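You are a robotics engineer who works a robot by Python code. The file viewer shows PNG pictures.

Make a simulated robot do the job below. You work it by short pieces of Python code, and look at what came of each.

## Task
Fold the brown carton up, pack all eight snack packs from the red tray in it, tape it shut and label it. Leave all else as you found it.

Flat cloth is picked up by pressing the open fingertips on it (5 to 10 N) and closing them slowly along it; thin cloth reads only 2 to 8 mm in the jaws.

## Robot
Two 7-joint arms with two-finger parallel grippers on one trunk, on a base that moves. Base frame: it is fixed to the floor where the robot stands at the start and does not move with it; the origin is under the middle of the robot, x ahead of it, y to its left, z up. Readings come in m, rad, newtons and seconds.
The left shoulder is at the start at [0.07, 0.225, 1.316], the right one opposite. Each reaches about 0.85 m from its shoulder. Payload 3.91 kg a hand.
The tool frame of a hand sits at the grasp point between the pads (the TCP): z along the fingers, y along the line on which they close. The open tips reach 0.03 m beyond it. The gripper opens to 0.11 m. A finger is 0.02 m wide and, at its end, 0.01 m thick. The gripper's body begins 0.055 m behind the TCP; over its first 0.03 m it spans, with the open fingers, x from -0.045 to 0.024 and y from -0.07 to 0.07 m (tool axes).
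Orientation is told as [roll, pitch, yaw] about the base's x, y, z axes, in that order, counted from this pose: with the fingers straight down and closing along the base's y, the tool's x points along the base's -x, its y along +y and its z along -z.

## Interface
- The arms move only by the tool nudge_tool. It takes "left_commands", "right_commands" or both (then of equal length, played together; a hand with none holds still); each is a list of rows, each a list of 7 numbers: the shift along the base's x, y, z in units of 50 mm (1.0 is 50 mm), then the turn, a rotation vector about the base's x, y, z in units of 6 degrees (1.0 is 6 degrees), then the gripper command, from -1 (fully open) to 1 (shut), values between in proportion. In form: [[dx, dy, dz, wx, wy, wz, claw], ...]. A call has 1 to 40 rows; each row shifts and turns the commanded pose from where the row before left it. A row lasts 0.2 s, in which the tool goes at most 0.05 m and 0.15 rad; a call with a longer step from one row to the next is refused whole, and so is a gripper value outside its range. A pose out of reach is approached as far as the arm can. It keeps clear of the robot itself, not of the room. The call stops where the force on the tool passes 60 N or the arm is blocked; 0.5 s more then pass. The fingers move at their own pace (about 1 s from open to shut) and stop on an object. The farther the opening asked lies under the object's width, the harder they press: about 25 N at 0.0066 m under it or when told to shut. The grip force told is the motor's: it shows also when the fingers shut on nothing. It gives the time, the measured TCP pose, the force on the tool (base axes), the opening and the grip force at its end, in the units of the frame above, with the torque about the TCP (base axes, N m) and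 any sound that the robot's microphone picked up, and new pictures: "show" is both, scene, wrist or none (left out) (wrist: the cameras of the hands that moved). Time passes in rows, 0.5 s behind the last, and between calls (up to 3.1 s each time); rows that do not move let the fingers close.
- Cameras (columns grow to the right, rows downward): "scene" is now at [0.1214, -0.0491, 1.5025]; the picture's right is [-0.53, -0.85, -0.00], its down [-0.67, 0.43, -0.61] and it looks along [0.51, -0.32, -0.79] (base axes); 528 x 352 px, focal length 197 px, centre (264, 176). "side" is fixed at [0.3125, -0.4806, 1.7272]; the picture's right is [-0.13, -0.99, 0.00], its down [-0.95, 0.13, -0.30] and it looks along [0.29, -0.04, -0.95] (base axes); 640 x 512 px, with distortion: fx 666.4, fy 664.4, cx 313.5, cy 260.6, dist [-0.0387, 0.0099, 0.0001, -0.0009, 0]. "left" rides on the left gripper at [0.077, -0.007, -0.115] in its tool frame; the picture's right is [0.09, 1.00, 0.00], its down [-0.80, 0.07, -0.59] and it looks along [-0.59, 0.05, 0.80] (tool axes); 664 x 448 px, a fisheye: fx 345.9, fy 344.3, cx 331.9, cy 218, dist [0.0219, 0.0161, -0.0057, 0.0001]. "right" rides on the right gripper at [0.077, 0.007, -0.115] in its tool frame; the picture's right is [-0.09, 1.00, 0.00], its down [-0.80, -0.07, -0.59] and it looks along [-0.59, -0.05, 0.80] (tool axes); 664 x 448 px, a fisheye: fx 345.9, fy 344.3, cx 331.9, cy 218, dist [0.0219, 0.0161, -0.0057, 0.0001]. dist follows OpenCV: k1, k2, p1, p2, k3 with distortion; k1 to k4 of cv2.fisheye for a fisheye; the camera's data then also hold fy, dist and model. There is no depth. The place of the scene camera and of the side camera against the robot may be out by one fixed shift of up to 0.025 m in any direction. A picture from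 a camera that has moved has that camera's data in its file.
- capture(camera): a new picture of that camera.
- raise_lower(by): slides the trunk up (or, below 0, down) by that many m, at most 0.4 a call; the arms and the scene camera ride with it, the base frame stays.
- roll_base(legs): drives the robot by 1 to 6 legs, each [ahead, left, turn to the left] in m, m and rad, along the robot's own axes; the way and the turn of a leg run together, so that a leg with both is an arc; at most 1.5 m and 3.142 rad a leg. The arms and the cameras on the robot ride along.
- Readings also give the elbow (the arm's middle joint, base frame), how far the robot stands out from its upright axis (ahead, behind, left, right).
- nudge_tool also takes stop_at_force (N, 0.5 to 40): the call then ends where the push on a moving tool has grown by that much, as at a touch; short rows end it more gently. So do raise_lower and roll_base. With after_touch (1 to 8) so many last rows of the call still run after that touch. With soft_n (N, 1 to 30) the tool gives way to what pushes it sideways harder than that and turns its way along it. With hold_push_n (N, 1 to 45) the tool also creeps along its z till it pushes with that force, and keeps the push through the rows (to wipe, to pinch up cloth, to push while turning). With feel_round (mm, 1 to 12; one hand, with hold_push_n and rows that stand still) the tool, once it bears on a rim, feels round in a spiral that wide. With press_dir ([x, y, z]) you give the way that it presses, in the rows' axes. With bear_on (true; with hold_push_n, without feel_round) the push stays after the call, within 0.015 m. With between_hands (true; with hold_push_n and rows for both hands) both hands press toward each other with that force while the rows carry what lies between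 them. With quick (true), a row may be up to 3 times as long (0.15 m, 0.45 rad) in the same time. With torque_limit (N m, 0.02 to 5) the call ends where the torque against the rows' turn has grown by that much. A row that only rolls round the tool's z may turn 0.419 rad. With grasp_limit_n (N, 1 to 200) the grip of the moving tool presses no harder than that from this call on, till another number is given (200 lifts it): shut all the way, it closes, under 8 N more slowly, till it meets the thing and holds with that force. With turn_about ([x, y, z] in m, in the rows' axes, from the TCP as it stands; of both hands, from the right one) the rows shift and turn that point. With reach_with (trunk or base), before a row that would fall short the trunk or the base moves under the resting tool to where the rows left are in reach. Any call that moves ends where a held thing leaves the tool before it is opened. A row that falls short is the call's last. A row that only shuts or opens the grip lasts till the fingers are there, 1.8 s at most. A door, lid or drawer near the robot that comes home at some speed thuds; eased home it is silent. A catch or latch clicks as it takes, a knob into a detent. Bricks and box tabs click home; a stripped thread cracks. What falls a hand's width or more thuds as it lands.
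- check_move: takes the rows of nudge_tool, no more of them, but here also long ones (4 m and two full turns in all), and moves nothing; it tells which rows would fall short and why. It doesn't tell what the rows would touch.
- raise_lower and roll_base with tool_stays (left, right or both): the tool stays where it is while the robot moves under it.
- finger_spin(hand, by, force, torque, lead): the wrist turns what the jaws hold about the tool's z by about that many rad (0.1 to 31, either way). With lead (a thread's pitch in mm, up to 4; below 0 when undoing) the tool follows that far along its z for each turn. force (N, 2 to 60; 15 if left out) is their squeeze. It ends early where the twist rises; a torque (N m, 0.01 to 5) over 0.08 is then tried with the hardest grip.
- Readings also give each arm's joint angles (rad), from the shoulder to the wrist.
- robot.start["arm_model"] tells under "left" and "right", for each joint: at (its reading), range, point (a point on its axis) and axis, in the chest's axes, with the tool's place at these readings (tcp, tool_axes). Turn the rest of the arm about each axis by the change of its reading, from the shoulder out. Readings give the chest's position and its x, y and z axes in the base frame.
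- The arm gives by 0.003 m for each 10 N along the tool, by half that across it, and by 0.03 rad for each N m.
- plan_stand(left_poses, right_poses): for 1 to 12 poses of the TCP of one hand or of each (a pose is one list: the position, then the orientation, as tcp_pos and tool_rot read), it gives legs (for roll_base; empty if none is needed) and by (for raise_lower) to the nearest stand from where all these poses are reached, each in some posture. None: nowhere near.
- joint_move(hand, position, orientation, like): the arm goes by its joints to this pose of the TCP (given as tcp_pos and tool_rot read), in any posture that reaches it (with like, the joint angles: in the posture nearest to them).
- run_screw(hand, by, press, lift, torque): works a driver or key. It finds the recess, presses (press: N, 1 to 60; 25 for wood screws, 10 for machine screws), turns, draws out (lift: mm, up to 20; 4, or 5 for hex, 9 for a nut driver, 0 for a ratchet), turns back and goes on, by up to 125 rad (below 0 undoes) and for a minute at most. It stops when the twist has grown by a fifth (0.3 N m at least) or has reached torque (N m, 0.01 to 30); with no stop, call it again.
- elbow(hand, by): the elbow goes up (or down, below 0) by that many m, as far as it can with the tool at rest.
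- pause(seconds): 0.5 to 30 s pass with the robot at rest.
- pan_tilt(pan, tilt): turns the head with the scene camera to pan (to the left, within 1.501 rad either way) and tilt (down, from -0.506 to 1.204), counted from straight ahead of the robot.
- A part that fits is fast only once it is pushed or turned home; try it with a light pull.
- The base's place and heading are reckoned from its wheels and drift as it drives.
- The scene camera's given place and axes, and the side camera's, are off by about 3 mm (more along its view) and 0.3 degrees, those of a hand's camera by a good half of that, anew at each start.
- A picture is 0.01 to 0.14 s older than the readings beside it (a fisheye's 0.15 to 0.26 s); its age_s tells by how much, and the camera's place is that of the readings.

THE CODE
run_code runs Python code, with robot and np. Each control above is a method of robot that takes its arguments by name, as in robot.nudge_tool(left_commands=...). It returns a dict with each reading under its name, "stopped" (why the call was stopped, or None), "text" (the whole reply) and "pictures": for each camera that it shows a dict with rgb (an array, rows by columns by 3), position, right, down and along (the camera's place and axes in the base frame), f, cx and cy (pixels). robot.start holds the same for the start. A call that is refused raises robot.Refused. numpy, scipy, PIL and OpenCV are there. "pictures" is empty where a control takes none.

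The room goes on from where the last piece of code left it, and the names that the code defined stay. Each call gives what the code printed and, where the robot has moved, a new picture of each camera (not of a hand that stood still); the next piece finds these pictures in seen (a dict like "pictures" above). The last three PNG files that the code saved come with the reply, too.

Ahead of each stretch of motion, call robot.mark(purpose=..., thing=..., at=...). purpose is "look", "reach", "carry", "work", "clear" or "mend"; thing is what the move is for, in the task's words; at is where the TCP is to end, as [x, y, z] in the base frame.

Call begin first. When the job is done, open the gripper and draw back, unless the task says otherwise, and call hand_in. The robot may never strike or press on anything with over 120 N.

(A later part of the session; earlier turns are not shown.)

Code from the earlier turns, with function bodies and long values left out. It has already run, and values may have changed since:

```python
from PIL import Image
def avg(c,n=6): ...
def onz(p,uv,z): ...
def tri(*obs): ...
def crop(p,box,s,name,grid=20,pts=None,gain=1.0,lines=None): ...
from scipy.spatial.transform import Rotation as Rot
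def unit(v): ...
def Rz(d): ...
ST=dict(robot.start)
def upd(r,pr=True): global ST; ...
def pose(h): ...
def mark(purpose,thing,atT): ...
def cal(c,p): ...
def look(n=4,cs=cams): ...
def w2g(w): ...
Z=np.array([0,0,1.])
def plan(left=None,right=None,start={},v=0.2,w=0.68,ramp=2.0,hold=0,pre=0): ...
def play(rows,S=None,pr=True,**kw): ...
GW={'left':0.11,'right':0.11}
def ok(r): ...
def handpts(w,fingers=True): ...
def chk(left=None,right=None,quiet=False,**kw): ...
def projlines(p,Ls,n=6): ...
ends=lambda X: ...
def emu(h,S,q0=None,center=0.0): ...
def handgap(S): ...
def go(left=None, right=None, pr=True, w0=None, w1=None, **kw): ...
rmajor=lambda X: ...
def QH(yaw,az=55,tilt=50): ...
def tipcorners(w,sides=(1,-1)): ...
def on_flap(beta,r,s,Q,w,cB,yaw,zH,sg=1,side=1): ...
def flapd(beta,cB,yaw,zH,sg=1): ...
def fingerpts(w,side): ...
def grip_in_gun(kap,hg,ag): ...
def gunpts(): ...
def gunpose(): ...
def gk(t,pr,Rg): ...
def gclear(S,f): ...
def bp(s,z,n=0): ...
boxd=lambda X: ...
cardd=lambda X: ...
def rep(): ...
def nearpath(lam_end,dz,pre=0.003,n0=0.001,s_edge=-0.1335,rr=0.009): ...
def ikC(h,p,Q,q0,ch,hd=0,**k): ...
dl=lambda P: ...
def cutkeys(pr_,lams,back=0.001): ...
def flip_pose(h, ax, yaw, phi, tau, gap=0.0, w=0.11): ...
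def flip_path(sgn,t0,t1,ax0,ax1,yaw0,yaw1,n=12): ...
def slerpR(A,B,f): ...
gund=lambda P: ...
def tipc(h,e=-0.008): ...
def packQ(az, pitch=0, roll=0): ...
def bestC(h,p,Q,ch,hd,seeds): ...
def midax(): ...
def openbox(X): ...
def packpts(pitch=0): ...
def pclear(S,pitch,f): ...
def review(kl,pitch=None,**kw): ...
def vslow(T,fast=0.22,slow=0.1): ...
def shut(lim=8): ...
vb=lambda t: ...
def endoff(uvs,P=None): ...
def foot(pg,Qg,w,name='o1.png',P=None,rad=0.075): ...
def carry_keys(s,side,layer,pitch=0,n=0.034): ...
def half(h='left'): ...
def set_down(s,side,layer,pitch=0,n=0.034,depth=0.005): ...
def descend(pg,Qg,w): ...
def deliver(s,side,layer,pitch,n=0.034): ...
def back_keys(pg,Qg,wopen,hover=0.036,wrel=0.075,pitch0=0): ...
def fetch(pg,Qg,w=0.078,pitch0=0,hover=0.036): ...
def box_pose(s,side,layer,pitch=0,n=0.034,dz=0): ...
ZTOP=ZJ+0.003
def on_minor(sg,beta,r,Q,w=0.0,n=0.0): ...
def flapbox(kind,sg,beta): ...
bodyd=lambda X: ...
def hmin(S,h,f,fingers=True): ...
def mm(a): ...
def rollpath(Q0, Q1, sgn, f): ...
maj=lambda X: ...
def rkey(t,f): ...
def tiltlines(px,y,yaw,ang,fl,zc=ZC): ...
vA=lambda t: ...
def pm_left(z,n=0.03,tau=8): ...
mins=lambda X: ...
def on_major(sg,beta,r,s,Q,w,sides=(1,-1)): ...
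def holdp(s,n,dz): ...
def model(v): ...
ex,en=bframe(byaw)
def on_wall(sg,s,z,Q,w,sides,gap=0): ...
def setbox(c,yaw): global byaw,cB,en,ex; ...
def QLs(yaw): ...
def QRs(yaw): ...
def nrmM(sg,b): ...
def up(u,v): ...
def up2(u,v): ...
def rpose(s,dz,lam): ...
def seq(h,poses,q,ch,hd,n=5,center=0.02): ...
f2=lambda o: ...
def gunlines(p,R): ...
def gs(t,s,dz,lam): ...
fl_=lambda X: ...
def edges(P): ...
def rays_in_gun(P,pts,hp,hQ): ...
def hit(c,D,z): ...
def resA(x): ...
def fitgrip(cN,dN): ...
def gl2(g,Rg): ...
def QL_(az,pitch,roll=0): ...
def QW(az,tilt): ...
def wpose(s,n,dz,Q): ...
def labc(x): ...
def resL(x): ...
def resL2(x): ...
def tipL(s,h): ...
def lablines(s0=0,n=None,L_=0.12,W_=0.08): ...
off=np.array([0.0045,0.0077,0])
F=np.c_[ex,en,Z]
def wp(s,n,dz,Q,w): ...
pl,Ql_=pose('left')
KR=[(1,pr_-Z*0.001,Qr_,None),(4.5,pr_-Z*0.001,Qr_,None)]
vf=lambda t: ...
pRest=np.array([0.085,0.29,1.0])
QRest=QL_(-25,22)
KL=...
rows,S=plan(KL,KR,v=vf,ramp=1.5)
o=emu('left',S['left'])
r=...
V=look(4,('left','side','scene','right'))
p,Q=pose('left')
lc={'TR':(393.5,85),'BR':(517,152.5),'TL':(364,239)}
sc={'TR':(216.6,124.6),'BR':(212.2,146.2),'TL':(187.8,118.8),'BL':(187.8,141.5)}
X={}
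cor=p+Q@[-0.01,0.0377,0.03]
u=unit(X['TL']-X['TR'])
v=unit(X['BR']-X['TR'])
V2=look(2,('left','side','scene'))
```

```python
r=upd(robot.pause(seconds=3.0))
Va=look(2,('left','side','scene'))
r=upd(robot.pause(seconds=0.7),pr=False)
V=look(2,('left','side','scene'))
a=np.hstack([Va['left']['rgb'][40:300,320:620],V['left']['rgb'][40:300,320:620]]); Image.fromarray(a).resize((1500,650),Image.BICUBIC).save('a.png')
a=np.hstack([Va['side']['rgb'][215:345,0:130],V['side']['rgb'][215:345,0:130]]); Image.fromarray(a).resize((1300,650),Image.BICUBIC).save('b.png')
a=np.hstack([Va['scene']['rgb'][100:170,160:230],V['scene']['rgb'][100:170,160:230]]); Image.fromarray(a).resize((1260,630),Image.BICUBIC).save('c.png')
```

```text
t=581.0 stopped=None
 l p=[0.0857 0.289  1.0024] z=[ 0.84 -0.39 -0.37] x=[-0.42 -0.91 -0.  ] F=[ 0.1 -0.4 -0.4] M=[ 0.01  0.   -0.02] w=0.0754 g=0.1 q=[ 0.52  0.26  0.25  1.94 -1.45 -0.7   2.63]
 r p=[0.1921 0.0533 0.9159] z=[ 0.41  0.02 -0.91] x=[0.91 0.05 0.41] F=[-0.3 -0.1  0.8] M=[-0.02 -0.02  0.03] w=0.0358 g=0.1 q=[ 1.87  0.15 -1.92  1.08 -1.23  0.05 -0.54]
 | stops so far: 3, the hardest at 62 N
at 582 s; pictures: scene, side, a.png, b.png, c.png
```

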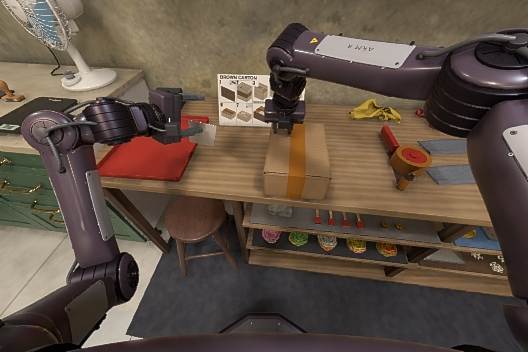

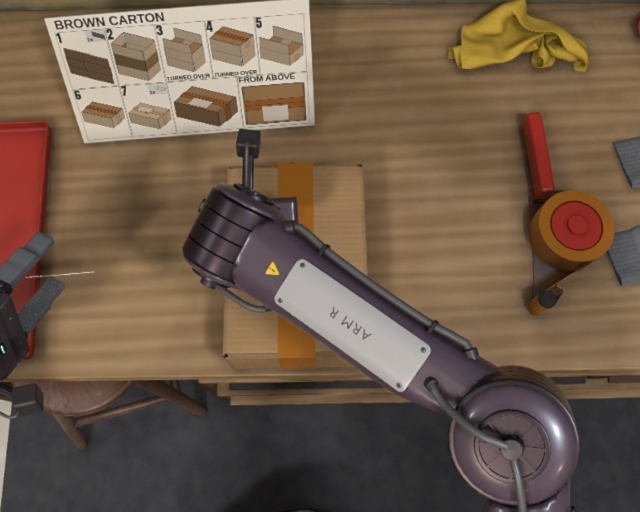

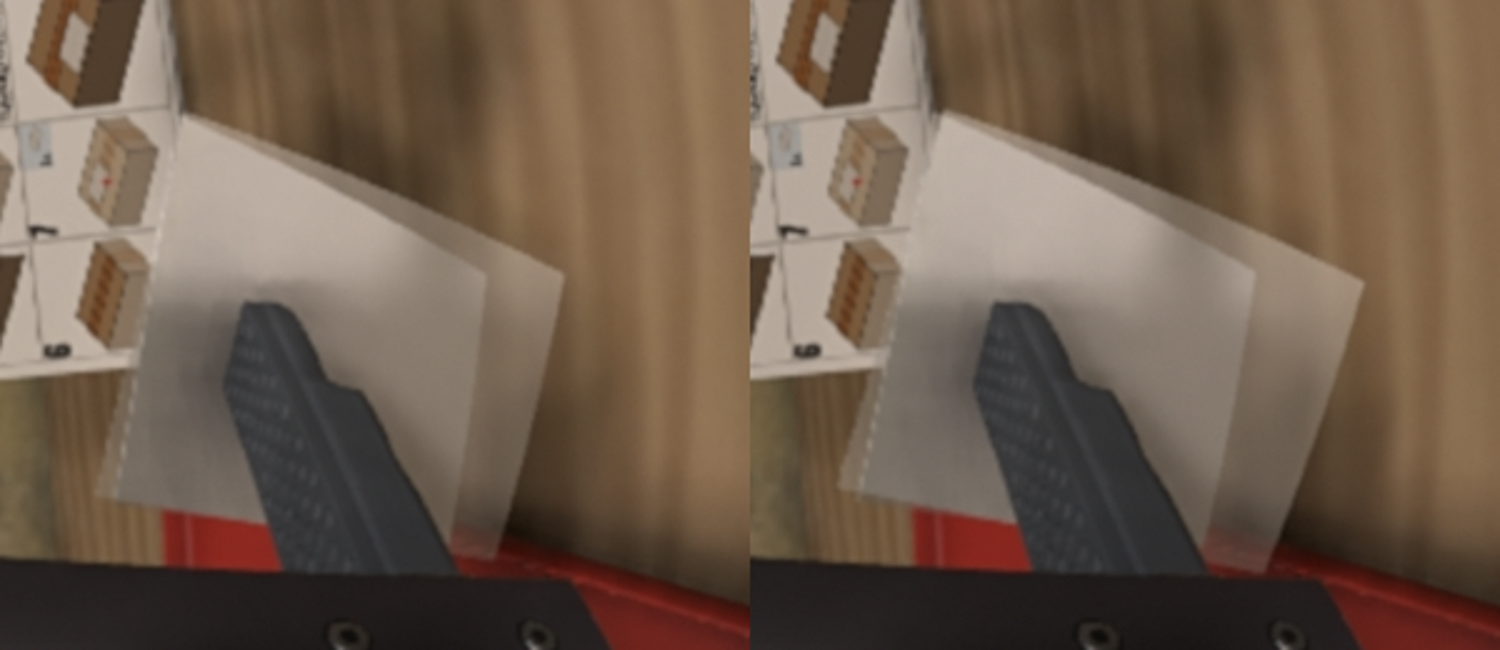

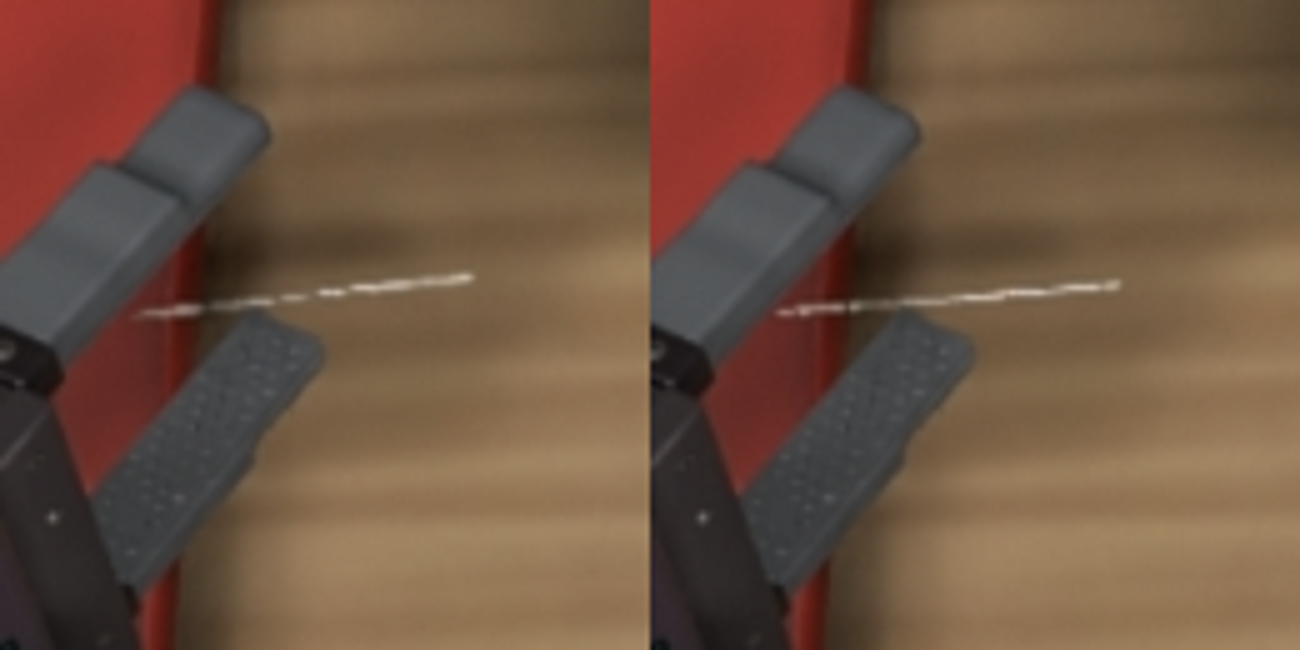

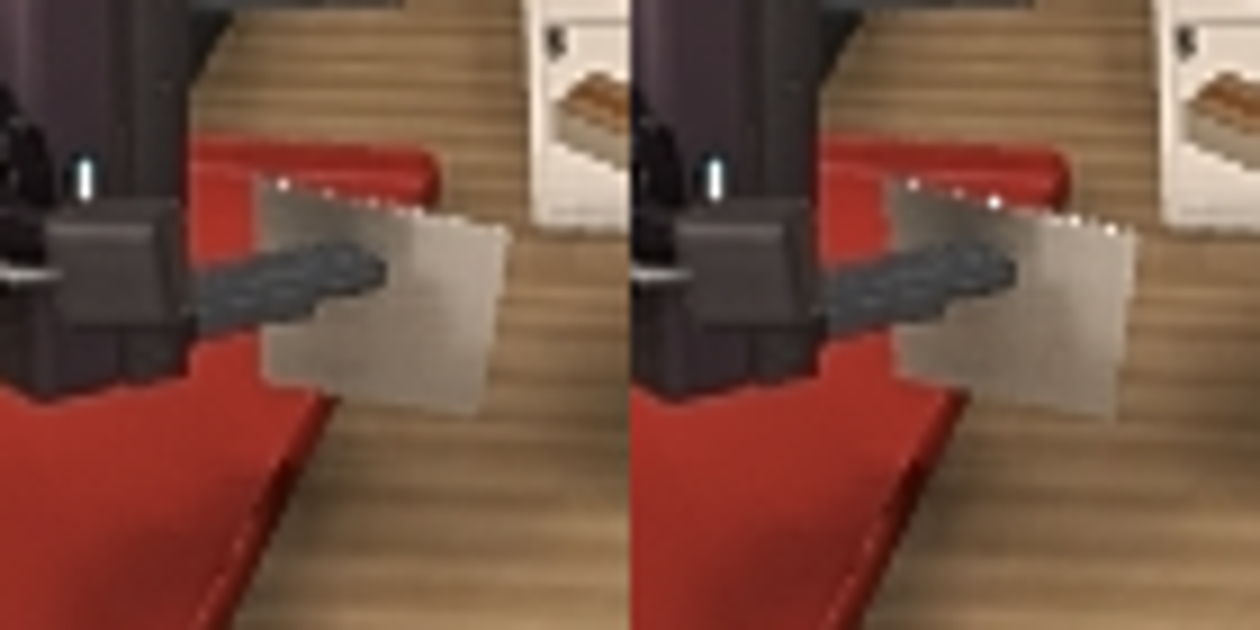

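```python
wA=0.075
def Apose(s,n,h,Q,w=wA): return bp(s,ZTOP+h,n)-Q@np.array([-0.01,w/2,0.03])
def Anow():
    p,Q=pose('left'); return ((p+Q@np.array([-0.01,ST['left_grip_width']/2,0.03])-bp(0,ZTOP))@F).round(4)
QA=QL_(-22,22); print(Anow())
KL1=[(1.2,Apose(0.01,0.21,0.118,QA),QA,None),(2.3,Apose(0.07,0.09,0.128,QA),QA,None),(3.2,Apose(0.088,0.034,0.120,QA),QA,None)]
KL2=[(1,Apose(0.070,0.035,0.103,QA),QA,None),(2,Apose(0.035,0.043,0.090,QA),QA,None),(3,Apose(0.003,0.053,0.066,QA),QA,None),(4,Apose(-0.017,0.060,0.040,QA),QA,None),(5,Apose(-0.025,0.063,0.018,QA),QA,None)]
pr_,Qr_=pose('right'); Qs=QW(85,48); wS=0.03
pSide=wp(0.025,-0.115,0.035,Qs,wS)
KR1=[(0.6,pr_+Z*0.02-en*0.015,Qr_,None),(1.7,(pr_+pSide)/2+Z*0.022-en*0.015,slerpR(Qr_,Qs,0.5),wS),(3.2,pSide,Qs,wS)]
rows,S=plan(KL1,KR1,v=0.12,w=0.6,ramp=3); print(len(rows['left']),'gap',handgap(S),'R box',mm(hmin(S,'right',boxd)),'L card',mm(hmin(S,'left',cardd)).min())
print('A',[((p+Q@np.array([-0.01,wA/2,0.03])-bp(0,ZTOP))@F)[1:].round(3).tolist() for p,Q in zip(*S['left'][:2])])
allL=KL1+[(k[0]+3.2,)+k[1:] for k in KL2]+[(9.2,Apose(-0.07,0.085,0.02,QA),QA,None)]
allR=KR1+[(7,pSide,Qs,None),(8.2,wp(0.02,0.0515,0,Qs,wS),Qs,None),(9.2,wp(-0.025,0.0515,0,Qs,wS),Qs,None)]
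rows2,S2=plan(allL,allR,v=0.15); print('gap all',handgap(S2),'L box',mm(hmin(S2,'left',boxd)))
for h in ('left','right'): o=emu(h,S2[h]); print(h,f2(o[::2]),o[-1][0].round(2))
good=ok(chk(allL,allR,v=0.15))
```

```text
[-0.0451  0.2904  0.0672]
18 gap 0.11827072696696836 R box [-5 -1  5 13 19 24 27 29 31 33 34 35 35 35 36 37 37 39 40] L card 233
A [[0.29, 0.067], [0.286, 0.073], [0.277, 0.082], [0.262, 0.095], [0.245, 0.106], [0.229, 0.113], [0.217, 0.116], [0.206, 0.119], [0.194, 0.12], [0.179, 0.122], [0.159, 0.124], [0.139, 0.126], [0.118, 0.127], [0.097, 0.128], [0.078, 0.128], [0.062, 0.126], [0.047, 0.124], [0.038, 0.121], [0.034, 0.12]]
gap all 0.02225800615710473 L box [189 185 175 164 155 148 141 133 124 119 118 119 118 115 102  88  77  60  38  28  24  19  15  12   9  10  11]
left 0.000/0.01 0.000/0.08 0.000/0.17 0.000/0.30 0.000/0.47 0.000/0.44 0.000/0.41 0.000/0.45 0.000/0.53 0.000/0.54 0.000/0.55 0.000/0.56 0.000/0.45 [ 0.47  0.38 -0.61  2.12 -0.48 -1.02  2.5 ]
right 0.000/0.23 0.000/0.24 0.000/0.40 0.000/0.54 0.000/0.64 0.000/0.60 0.000/0.52 0.000/0.48 0.000/0.48 0.000/0.52 0.000/0.59 0.000/0.64 0.000/0.67 [ 1.78  0.74 -1.89  1.53 -0.6   0.54 -1.86]
26 rows: every row is in reach
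at 582 s; pictures: scene, side
```

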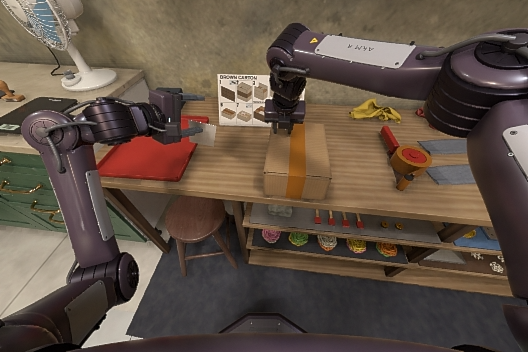

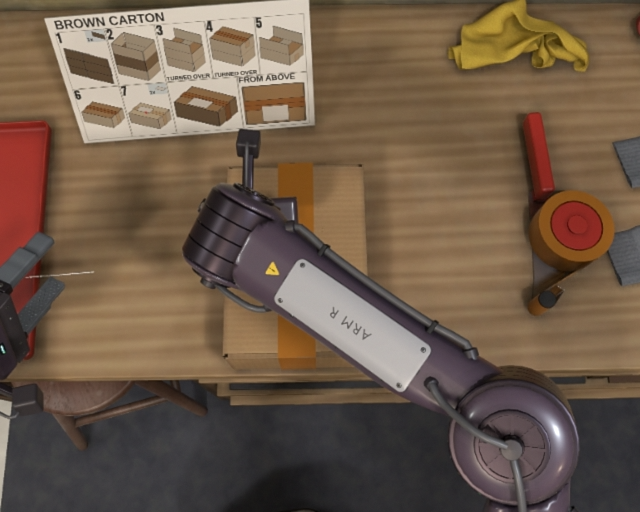

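```python
if good:
    mark('mend','label',KL2[-1][1])
    r=play(rows,S); print(Anow())
r=upd(robot.pause(seconds=1.0),pr=False)
V={c:cal(c,avg(c,1)) for c in ('left','side','scene','right')}
P=V['side']; P2=dict(P); P2['position']=np.array(P['position'])+off
crop(P,(200,120,340,300),5,'a.png',grid=10,gain=1.2,lines=projlines(P2,lablines(0,0.0515,0.114,0.0765)))
crop(V['left'],(320,40,620,300),3,'b.png',grid=20,gain=1.3)
crop(V['scene'],(240,80,330,170),9,'c.png',grid=5,gain=1.3)
```

```text
t=587.0 stopped=None
 l p=[0.2199 0.0327 1.0533] z=[ 0.86 -0.35 -0.38] x=[-0.38 -0.93 -0.  ] F=[ 1.   1.3 -0.9] M=[-0.    0.01  0.  ] w=0.0754 g=0.0 q=[ 1.    0.04 -0.58  1.42 -0.61 -0.93  2.49]
 r p=[ 0.1729 -0.1284  0.9526] z=[ 0.06  0.74 -0.67] x=[0.06 0.66 0.75] F=[ 0.4  0.7 -0.4] M=[ 0.02  0.01 -0.01] w=0.0294 g=0.0 q=[ 1.92  0.86 -2.05  1.24 -0.75  0.92 -2.15]
 | left joints allow a turn about the tool's z of: [6.283, -1.222] right joints allow a turn about the tool's z of: [5.585, -1.222] stops so far: 3, the hardest at 62 N
   left off by [-0.4  0.2 -1.7] mm 0.4 deg
   right off by [-0.2  0.5  1.8] mm 0.3 deg
[0.0875 0.0344 0.1181]
at 590 s; pictures: scene, right, left, side, a.png, b.png, c.png
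```

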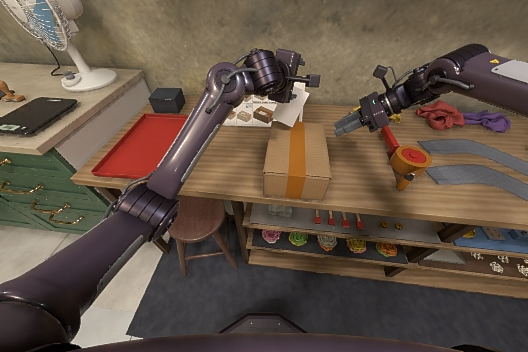

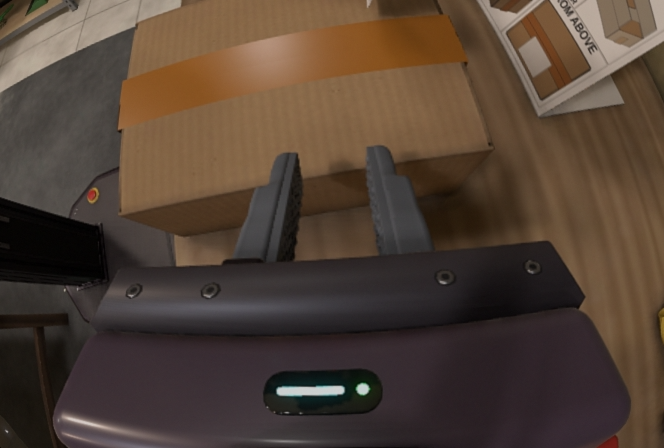

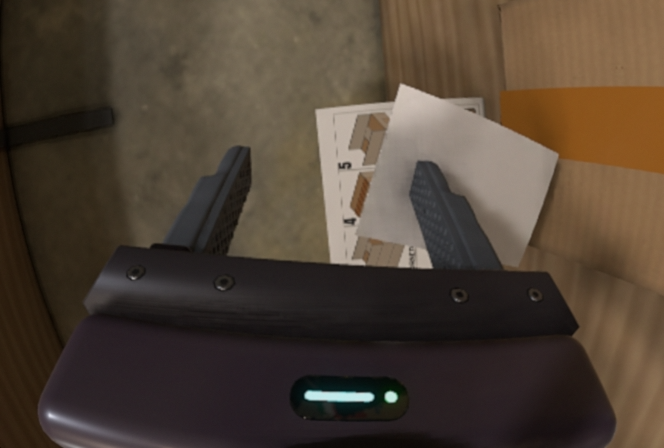

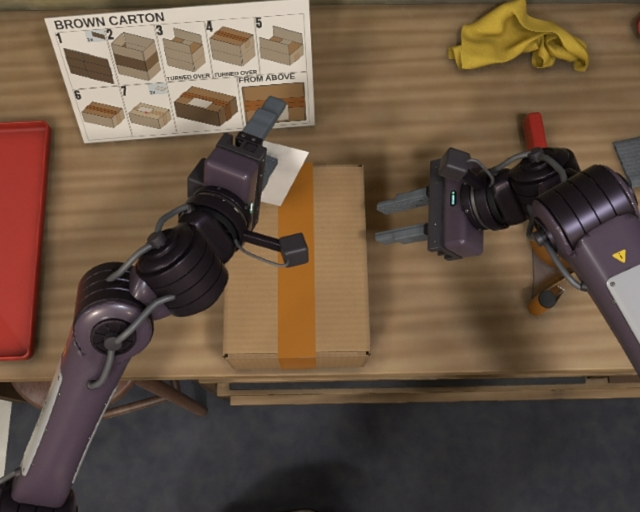

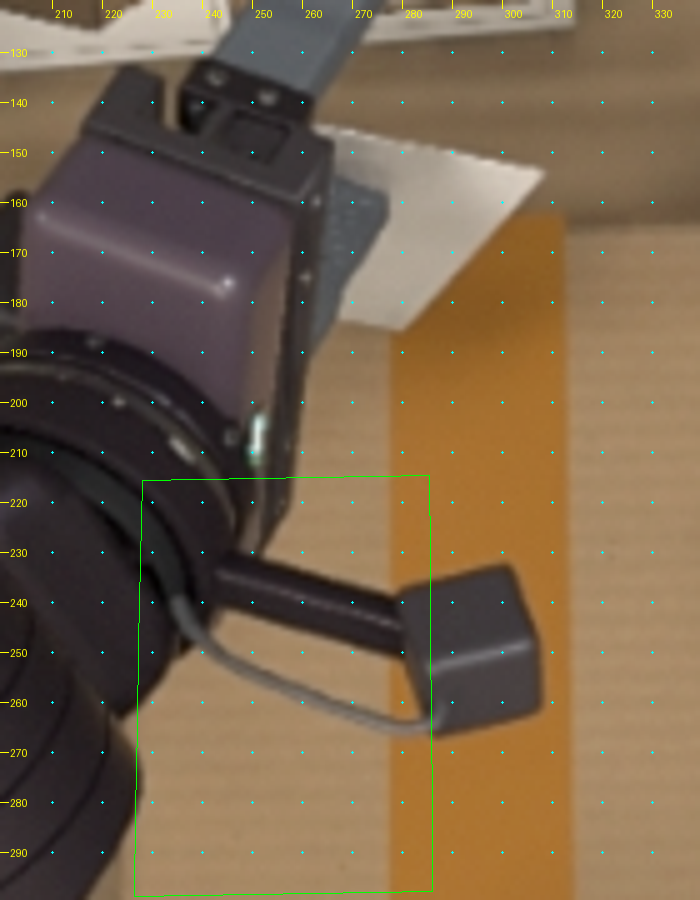

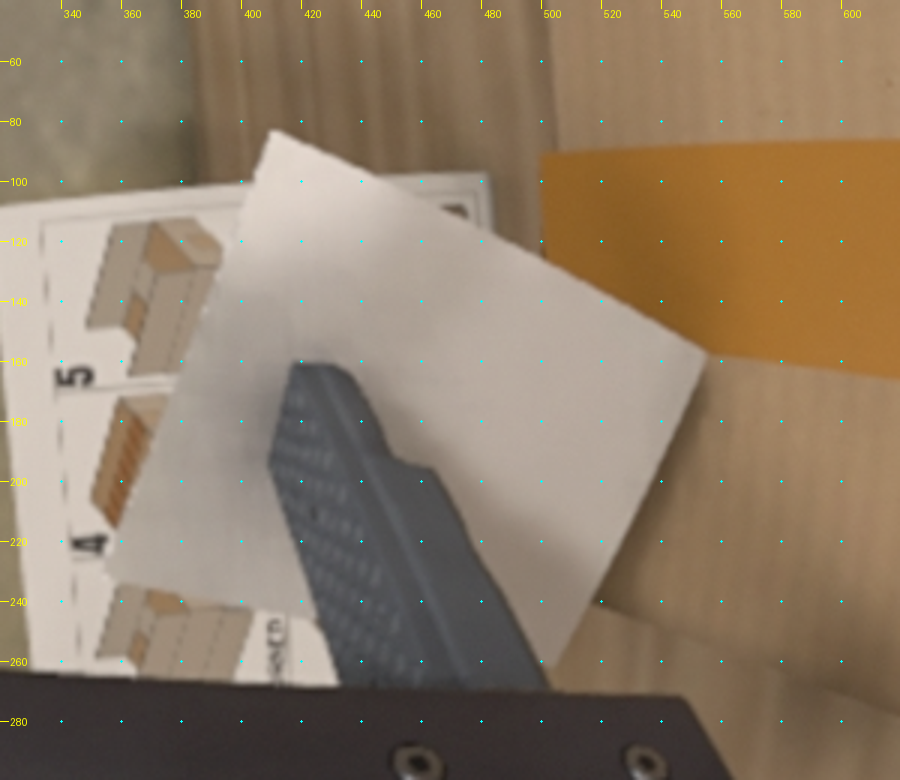

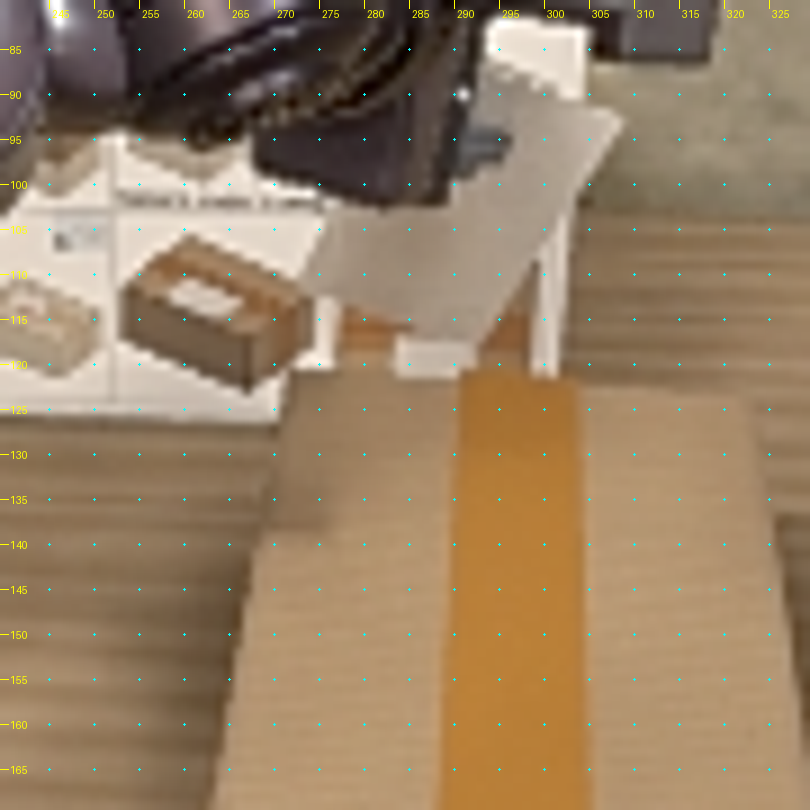

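```python
KL2=[(1,Apose(0.072,0.035,0.104,QA),QA,None),(2,Apose(0.037,0.043,0.089,QA),QA,None),(3,Apose(0.005,0.053,0.064,QA),QA,None),(4,Apose(-0.014,0.059,0.040,QA),QA,None),(4.8,Apose(-0.022,0.062,0.022,QA),QA,None)]
if ok(chk(KL2,None,v=0.05)):
    mark('mend','label',KL2[-1][1])
    r=go(KL2,None,v=0.05,ramp=2); print(Anow())
V=look(3,('left','side','scene','right'))
P=V['side']; P2=dict(P); P2['position']=np.array(P['position'])+off
crop(P,(200,170,320,330),6,'a.png',grid=10,gain=1.2,lines=projlines(P2,lablines(0,0.0515,0.114,0.0765)))
crop(V['left'],(300,0,620,300),3,'b.png',grid=20,gain=1.3,lines=projlines(V['left'],lablines(0,0.0515,0.114,0.0765),10))
crop(V['scene'],(240,100,330,190),9,'c.png',grid=5,gain=1.3)
```

```text
17 rows: every row is in reach
t=597.0 stopped=None
 l p=[0.1099 0.0607 0.9558] z=[ 0.86 -0.34 -0.37] x=[-0.37 -0.93  0.  ] F=[-1.1 -0.1 -0.7] M=[0.01 0.   0.  ] w=0.0754 g=0.1 q=[ 0.65  0.35 -0.73  1.92 -0.42 -0.96  2.53]
 r p=[ 0.1738 -0.1264  0.9505] z=[ 0.06  0.74 -0.67] x=[0.06 0.66 0.75] F=[-0.5  0.8  0. ] M=[ 0.01 -0.01 -0.02] w=0.0294 g=0.0 q=[ 1.92  0.86 -2.05  1.24 -0.75  0.92 -2.16]
 | left joints allow a turn about the tool's z of: [6.283, -1.222] stops so far: 3, the hardest at 62 N
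   left off by [-0.3  0.8 -1.2] mm 0.3 deg
[-0.0223  0.0628  0.0206]
at 597 s; pictures: scene, left, side, a.png, b.png, c.png
```

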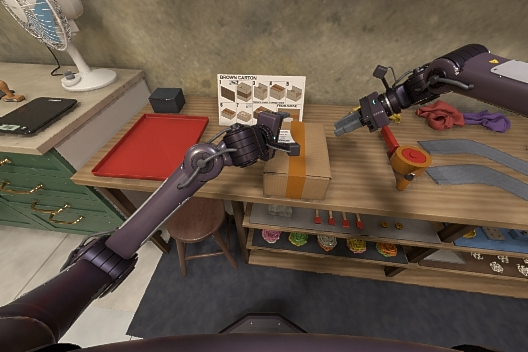

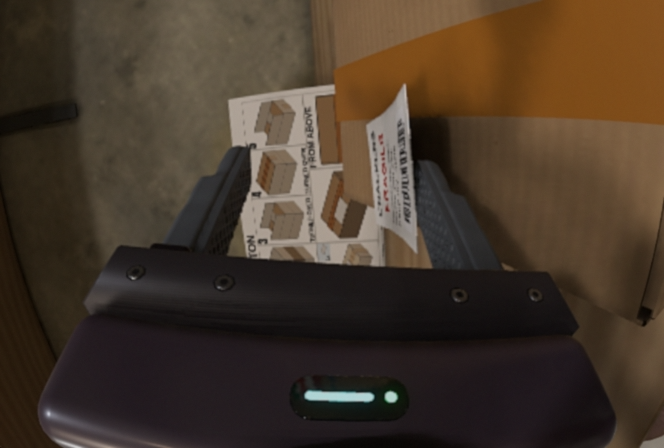

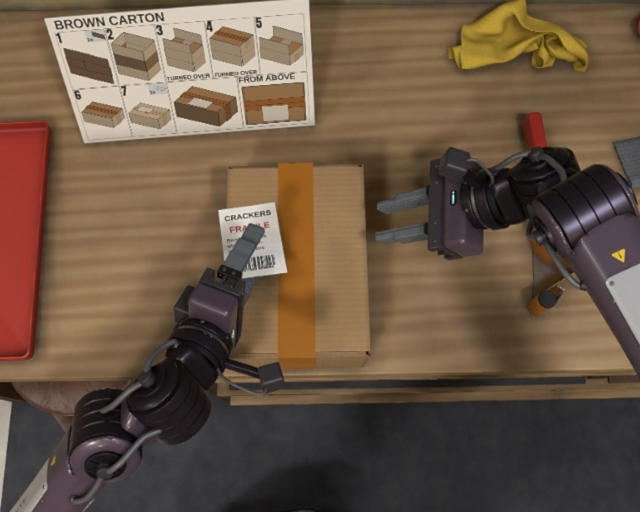

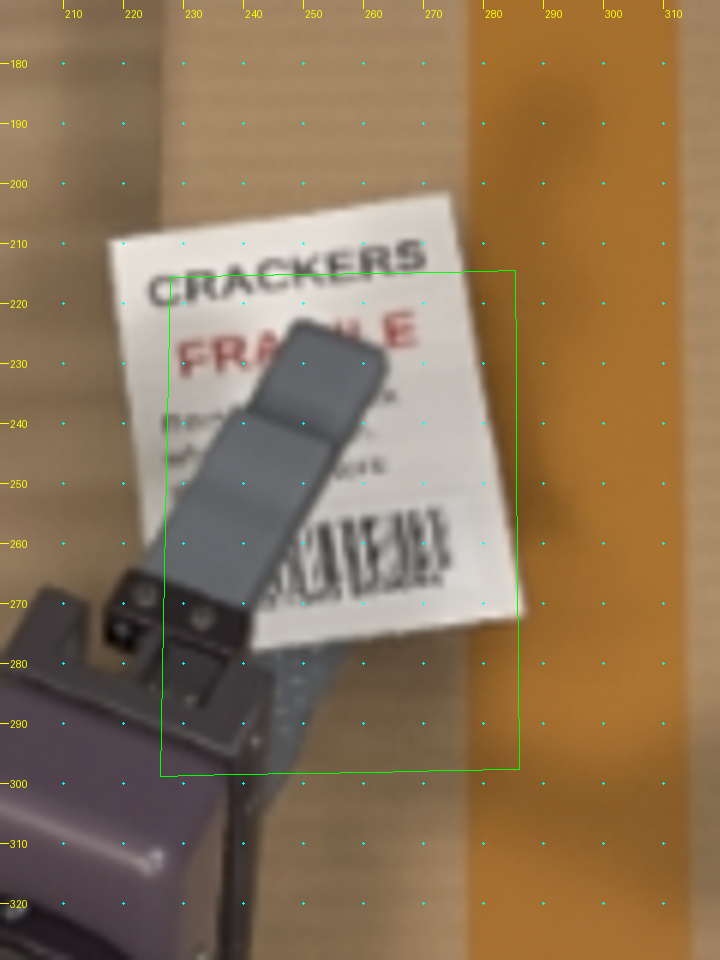

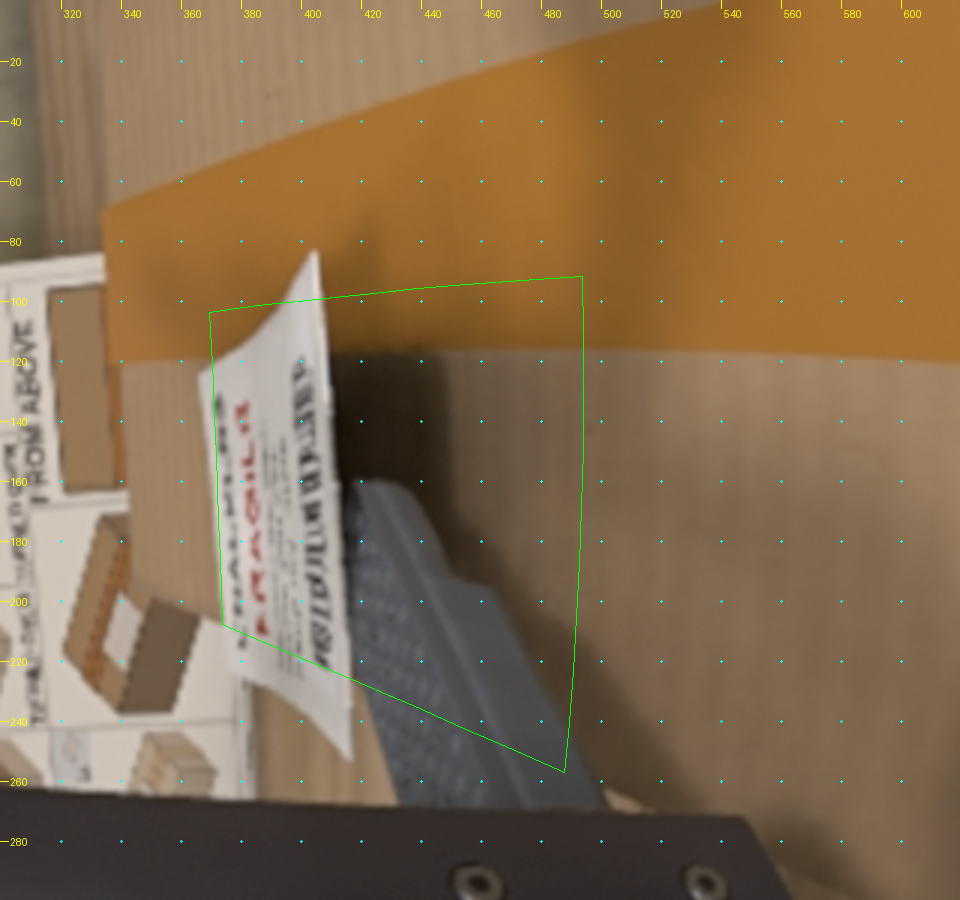

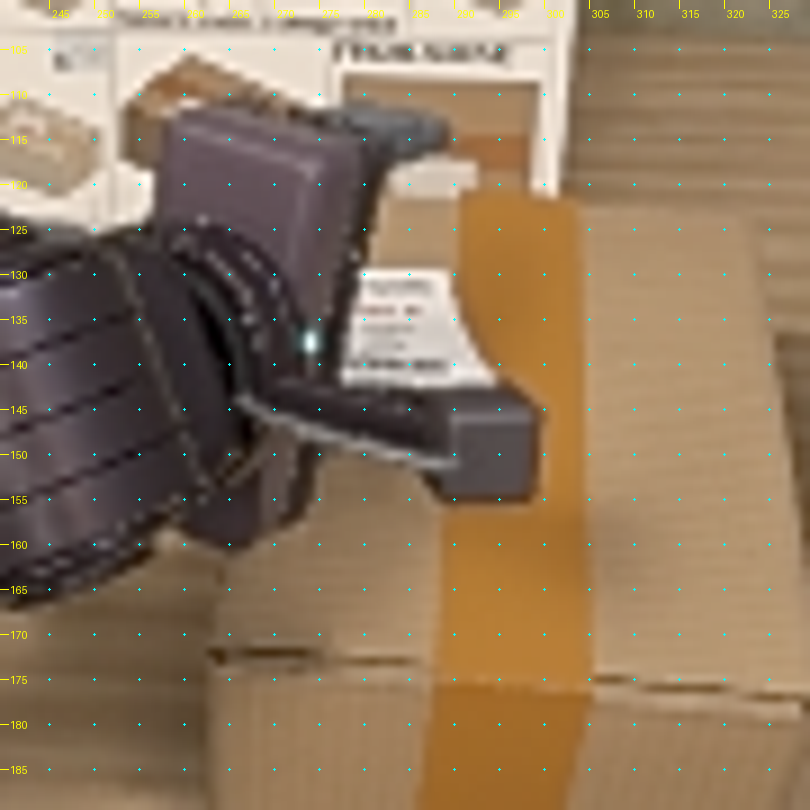

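```python
def labfit(P2,FR,FL,z=ZTOP):
    a=(onz(P2,FR,z)-bp(0,ZTOP))@F; b=(onz(P2,FL,z)-bp(0,ZTOP))@F; m=(a+b)/2; yw=np.degrees(np.arctan2(a[0]-b[0],b[1]-a[1]))
    print('far edge mid',m[:2].round(4),'width',np.linalg.norm(a-b).round(4),'yaw',round(yw,1)); return m,yw
m,yw=labfit(P2,(274.5,201.5),(217.5,209.5))
X,e=tri((P2,(287,272)),(V['left'],(404.5,82.5))); print('NR',((X-bp(0,ZTOP))@F).round(4),e)
X,e=tri((P2,(274.5,201.5)),(V['left'],(365.5,124))); print('FR',((X-bp(0,ZTOP))@F).round(4),e)
A_=Anow(); d=Rz(-yw)@(A_-m); print('A in label frame',d.round(4))
p,Q=pose('left'); Qn=Rz(-yw)@Q
nA=0.0515+d[1]; print('target nA',nA)
pEnd=Apose(-0.023,nA,0.040,Qn,0.0)
rowsA={'left':[[0,0,0,0,0,0,w2g(w_)] for w_ in (0.055,0.035,0.015)]}
GW['left']=0.015
KL=[(1,p+Q[:,1]*0.014,Q,0.0),(1.5,p+Q[:,1]*0.018,Q,0.0),(3,pEnd,Qn,0.0)]
vf=lambda t:0.025
rows,S=plan(KL,None,v=0.022,w=0.15,ramp=1.5,hold=1); print(len(rows['left']),mm(hmin(S,'left',boxd)))
good=ok(chk(KL,None,v=0.022,w=0.15)); GW['left']=0.075
```

```text
far edge mid [0.0704 0.0656] width 0.0766 yaw 7.5
NR [-0.0313  0.0098  0.028 ] [[0.8, 0.1], [-0.3, 2.1]]
FR [ 0.0793  0.0281 -0.0097] [[0.0, -0.0], [-0.0, 0.1]]
A in label frame [-0.0923  0.0093  0.0206]
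target nA 0.060797694552464636
11 [22 20 16 12  9  6  6  6  6  6  7  7]
10 rows: every row is in reach
at 597 s; pictures: scene, side
```

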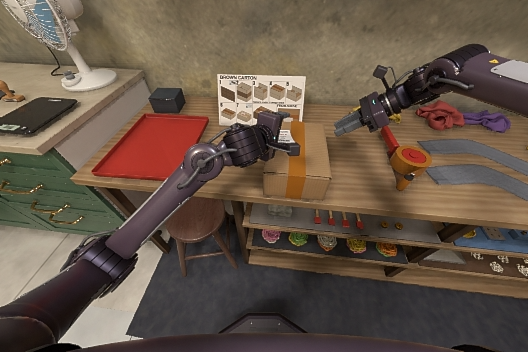

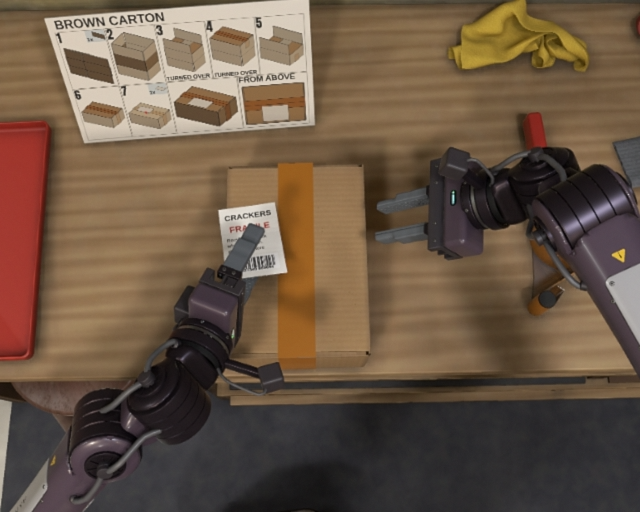

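```python
p,Q=pose('left'); z_=Q[:,2]; lat=Rz(yw)@en
npad=unit(np.cross(z_,lat)); npad*=np.sign(npad[2]); Qp=np.c_[np.cross(-npad,z_),-npad,z_]
print('roll',np.degrees(Rot.from_matrix(Q.T@Qp).as_rotvec()).round(1))
Qn=Rz(-yw)@Qp; A_=Anow()
p1=Apose(A_[0],A_[1],A_[2]+0.003,Qp,0.075)
p2=Apose(A_[0]+0.004,A_[1],0.042,Qp,0.0)
pEnd=Apose(-0.025,nA,0.042,Qn,0.0)
GW['left']=0.075
rowsA,SA=plan([(1,p1,Qp,0.045)],None,w=0.4,ramp=1)
GW['left']=0.045
rowsB,SB=plan([(0.6,p1,Qp,0.012),(1.6,p2,Qp,0.0),(1.9,p2,Qp,0.0),(3.2,pEnd,Qn,0.0)],None,start={'left':(p1,Qp)},v=0.022,w=0.15,ramp=1,hold=1)
GW['left']=0.075
print(len(rowsA['left']),len(rowsB['left']),mm(hmin(SA,'left',boxd)),mm(hmin(SB,'left',boxd)))
print('worst lag',mm(boxd(p1+handpts(0.075)@Qp.T).min()),[mm(boxd(pp+handpts(w_)@qq.T).min()) for pp,qq,w_ in zip(SB['left'][0],SB['left'][1],np.r_[0.075,0.065,0.055,SB['left'][2]])])
rows={'left':rowsA['left']+rowsB['left']}
rc=robot.check_move(left_commands=rows['left']); print(rc['text'][:200])
if ok(rc) and hmin(SB,'left',boxd).min()>0.003:
    mark('mend','label',pEnd)
    r=play(rows,SB); print(Anow())
V=look(3,('left','side'))
P=V['side']; P2=dict(P); P2['position']=np.array(P['position'])+off
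crop(P,(200,170,320,330),6,'a.png',grid=10,gain=1.2,lines=projlines(P2,lablines(0,0.0515,0.114,0.0765)))
crop(V['left'],(260,0,580,300),3,'b.png',grid=20,gain=1.3,lines=projlines(V['left'],lablines(0,0.0515,0.114,0.0765),10))
```

```text
roll [ -0.    0.  -11.9]
3 12 [12 17 22 25] [25 25 24 21 18 15 12 12 12 12 12 12 12]
worst lag 15 [np.int64(15), np.int64(19), np.int64(22), np.int64(21), np.int64(18), np.int64(15), np.int64(12), np.int64(12), np.int64(12), np.int64(12), np.int64(12), np.int64(12), np.int64(12)]
every row is in reach
t=601.2 stopped=None
 l p=[0.0947 0.0675 0.9467] z=[ 0.81 -0.46 -0.38] x=[-0.41 -0.89  0.2 ] F=[ 1.   0.5 -0.6] M=[ 0.02  0.03 -0.01] w=0.0004 g=24.9 q=[ 0.49  0.27 -0.51  1.95 -0.63 -0.86  2.64]
 r p=[ 0.1738 -0.1264  0.9505] z=[ 0.06  0.74 -0.67] x=[0.06 0.66 0.75] F=[ 0.2 -0.7  0.2] M=[0.01 0.02 0.01] w=0.0294 g=0.1 q=[ 1.92  0.86 -2.05  1.24 -0.75  0.92 -2.16]
 | left joints allow a turn about the tool's z of: [6.283, -0.873] stops so far: 3, the hardest at 62 N
   left off by [-0.6 -0.1  2.6] mm 0.4 deg
[-0.0258  0.0607  0.0443]
at 601 s; pictures: scene, left, side, a.png, b.png
```

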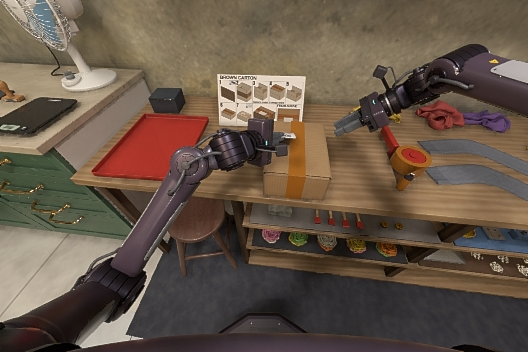

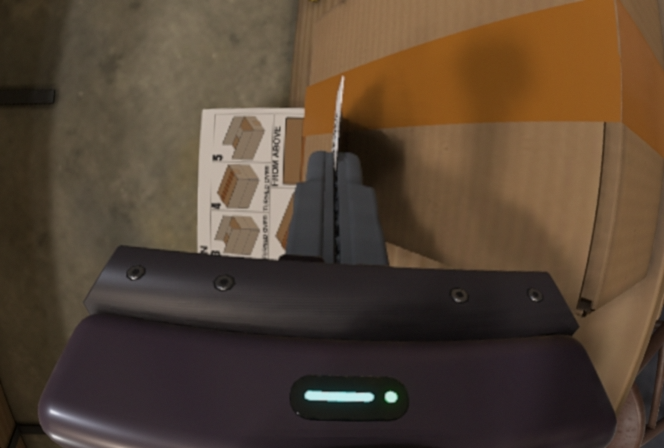

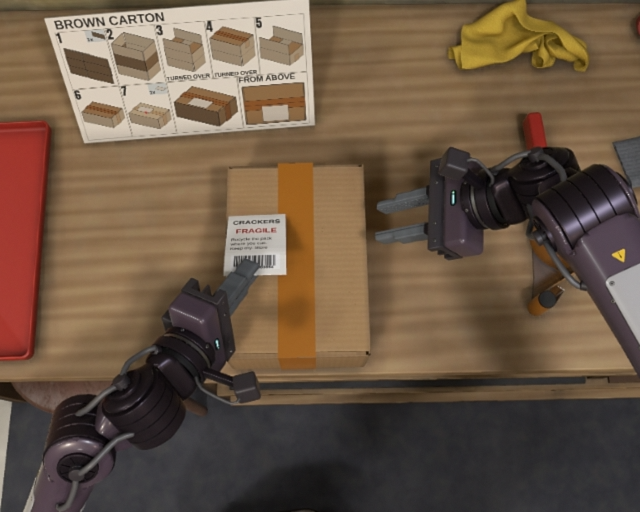

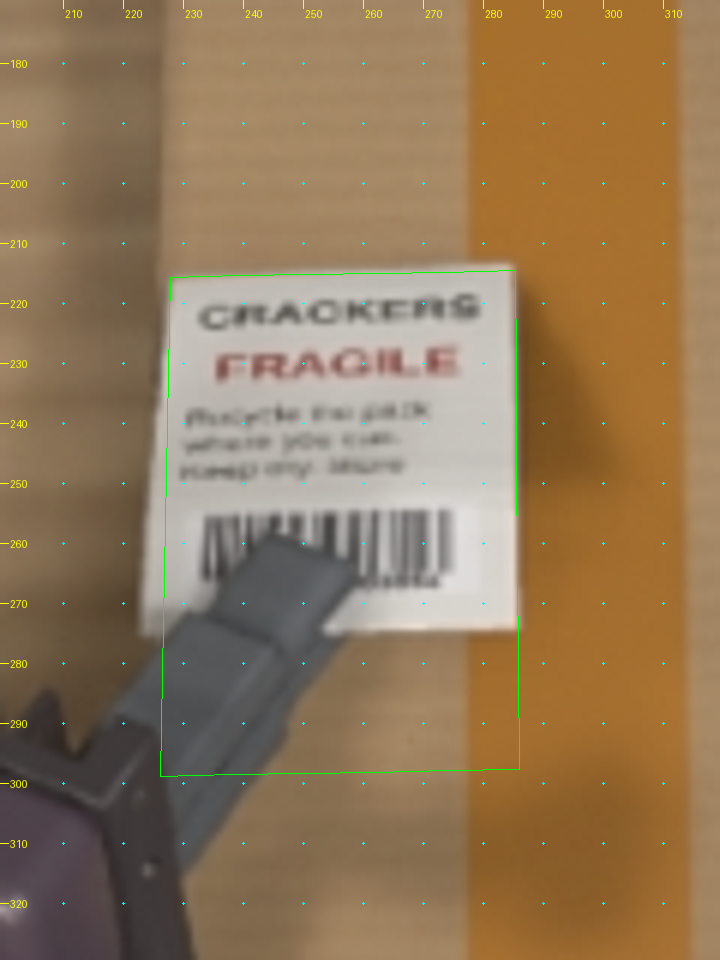

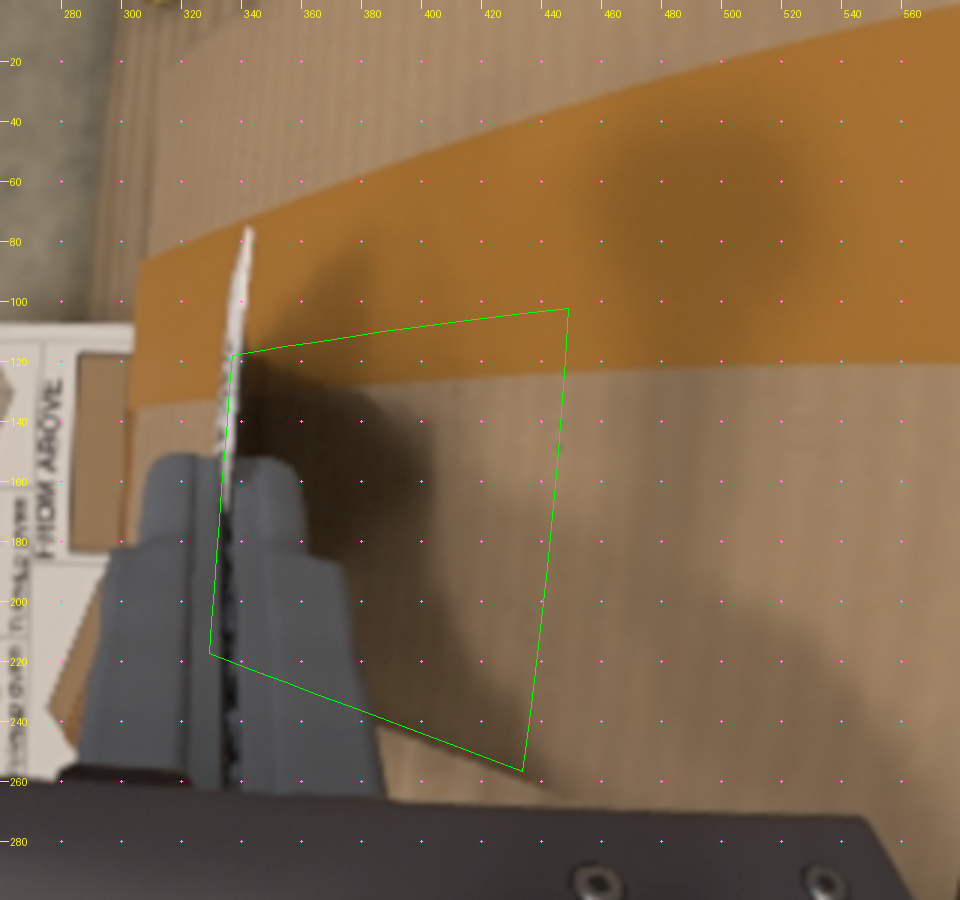

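```python
A_=Anow(); p,Q=pose('left'); pr_,Qr_=pose('right')
pLow=Apose(-0.0305,0.0605,0.0125,Qn,0.075)
KL=[(0.3,p,Q,0.012),(2,pLow,Qn,0.075),(2.4,pLow,Qn,0.075)]
Qs=QW(90.3,48); pHv=wp(0.020,0.050,0.022,Qs,wS)
KR=[(1.2,(pr_+pHv)/2+Z*0.004,slerpR(Qr_,Qs,0.6),None),(2.4,pHv,Qs,None)]
GW['left']=0.0
rows,S=plan(KL,KR,v=0.1,ramp=2); print(len(rows['left']),'gap',handgap(S),mm(hmin(S,'left',boxd)),mm(hmin(S,'right',boxd)))
if ok(chk(KL,KR,v=0.1)) and handgap(S)>0.015:
    mark('mend','label',wp(0.020,0.050,0,Qs,wS))
    r=play(rows,S); print(Anow())
V=look(3,('left','side','right'))
P=V['side']; P2=dict(P); P2['position']=np.array(P['position'])+off
crop(P,(200,170,320,330),6,'a.png',grid=10,gain=1.2,lines=projlines(P2,lablines(0,0.0515,0.114,0.0765)))
crop(V['left'],(260,0,580,300),3,'b.png',grid=20,gain=1.3,lines=projlines(V['left'],lablines(0,0.0515,0.114,0.0765),10))
crop(V['right'],(160,40,500,280),3,'c.png',grid=20,gain=1.3,lines=projlines(V['right'],lablines(0,0.0515,0.114,0.0765),10))
```

```text
10 gap 0.02376395992219485 [15 15 15 15 16 16 12  8  3  3  3] [38 35 34 33 32 32 30 28 26 23 21]
10 rows: every row is in reach
t=603.7 stopped=None
 l p=[0.106  0.0683 0.9489] z=[ 0.81 -0.45 -0.37] x=[-0.41 -0.89  0.19] F=[0.4 0.1 0.5] M=[-0.01 -0.03  0.  ] w=0.0748 g=0.1 q=[ 0.51  0.26 -0.52  1.91 -0.62 -0.84  2.62]
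 r p=[0.1659 0.0362 0.9393] z=[-0.    0.74 -0.67] x=[-0.    0.67  0.74] F=[0.6 0.2 0.5] M=[0.03 0.   0.02] w=0.0294 g=0.0 q=[ 1.8   0.57 -1.92  1.21 -0.66  0.77 -1.99]
 | left joints allow a turn about the tool's z of: [6.283, -0.873] right joints allow a turn about the tool's z of: [5.585, -1.571] stops so far: 3, the hardest at 62 N
   left off by [0.5 1.  0.3] mm 0.4 deg
   right off by [-2.9  0.2  1.5] mm 0.4 deg
[-0.0297  0.0617  0.0129]
at 604 s; pictures: scene, right, left, side, a.png, b.png, c.png
```

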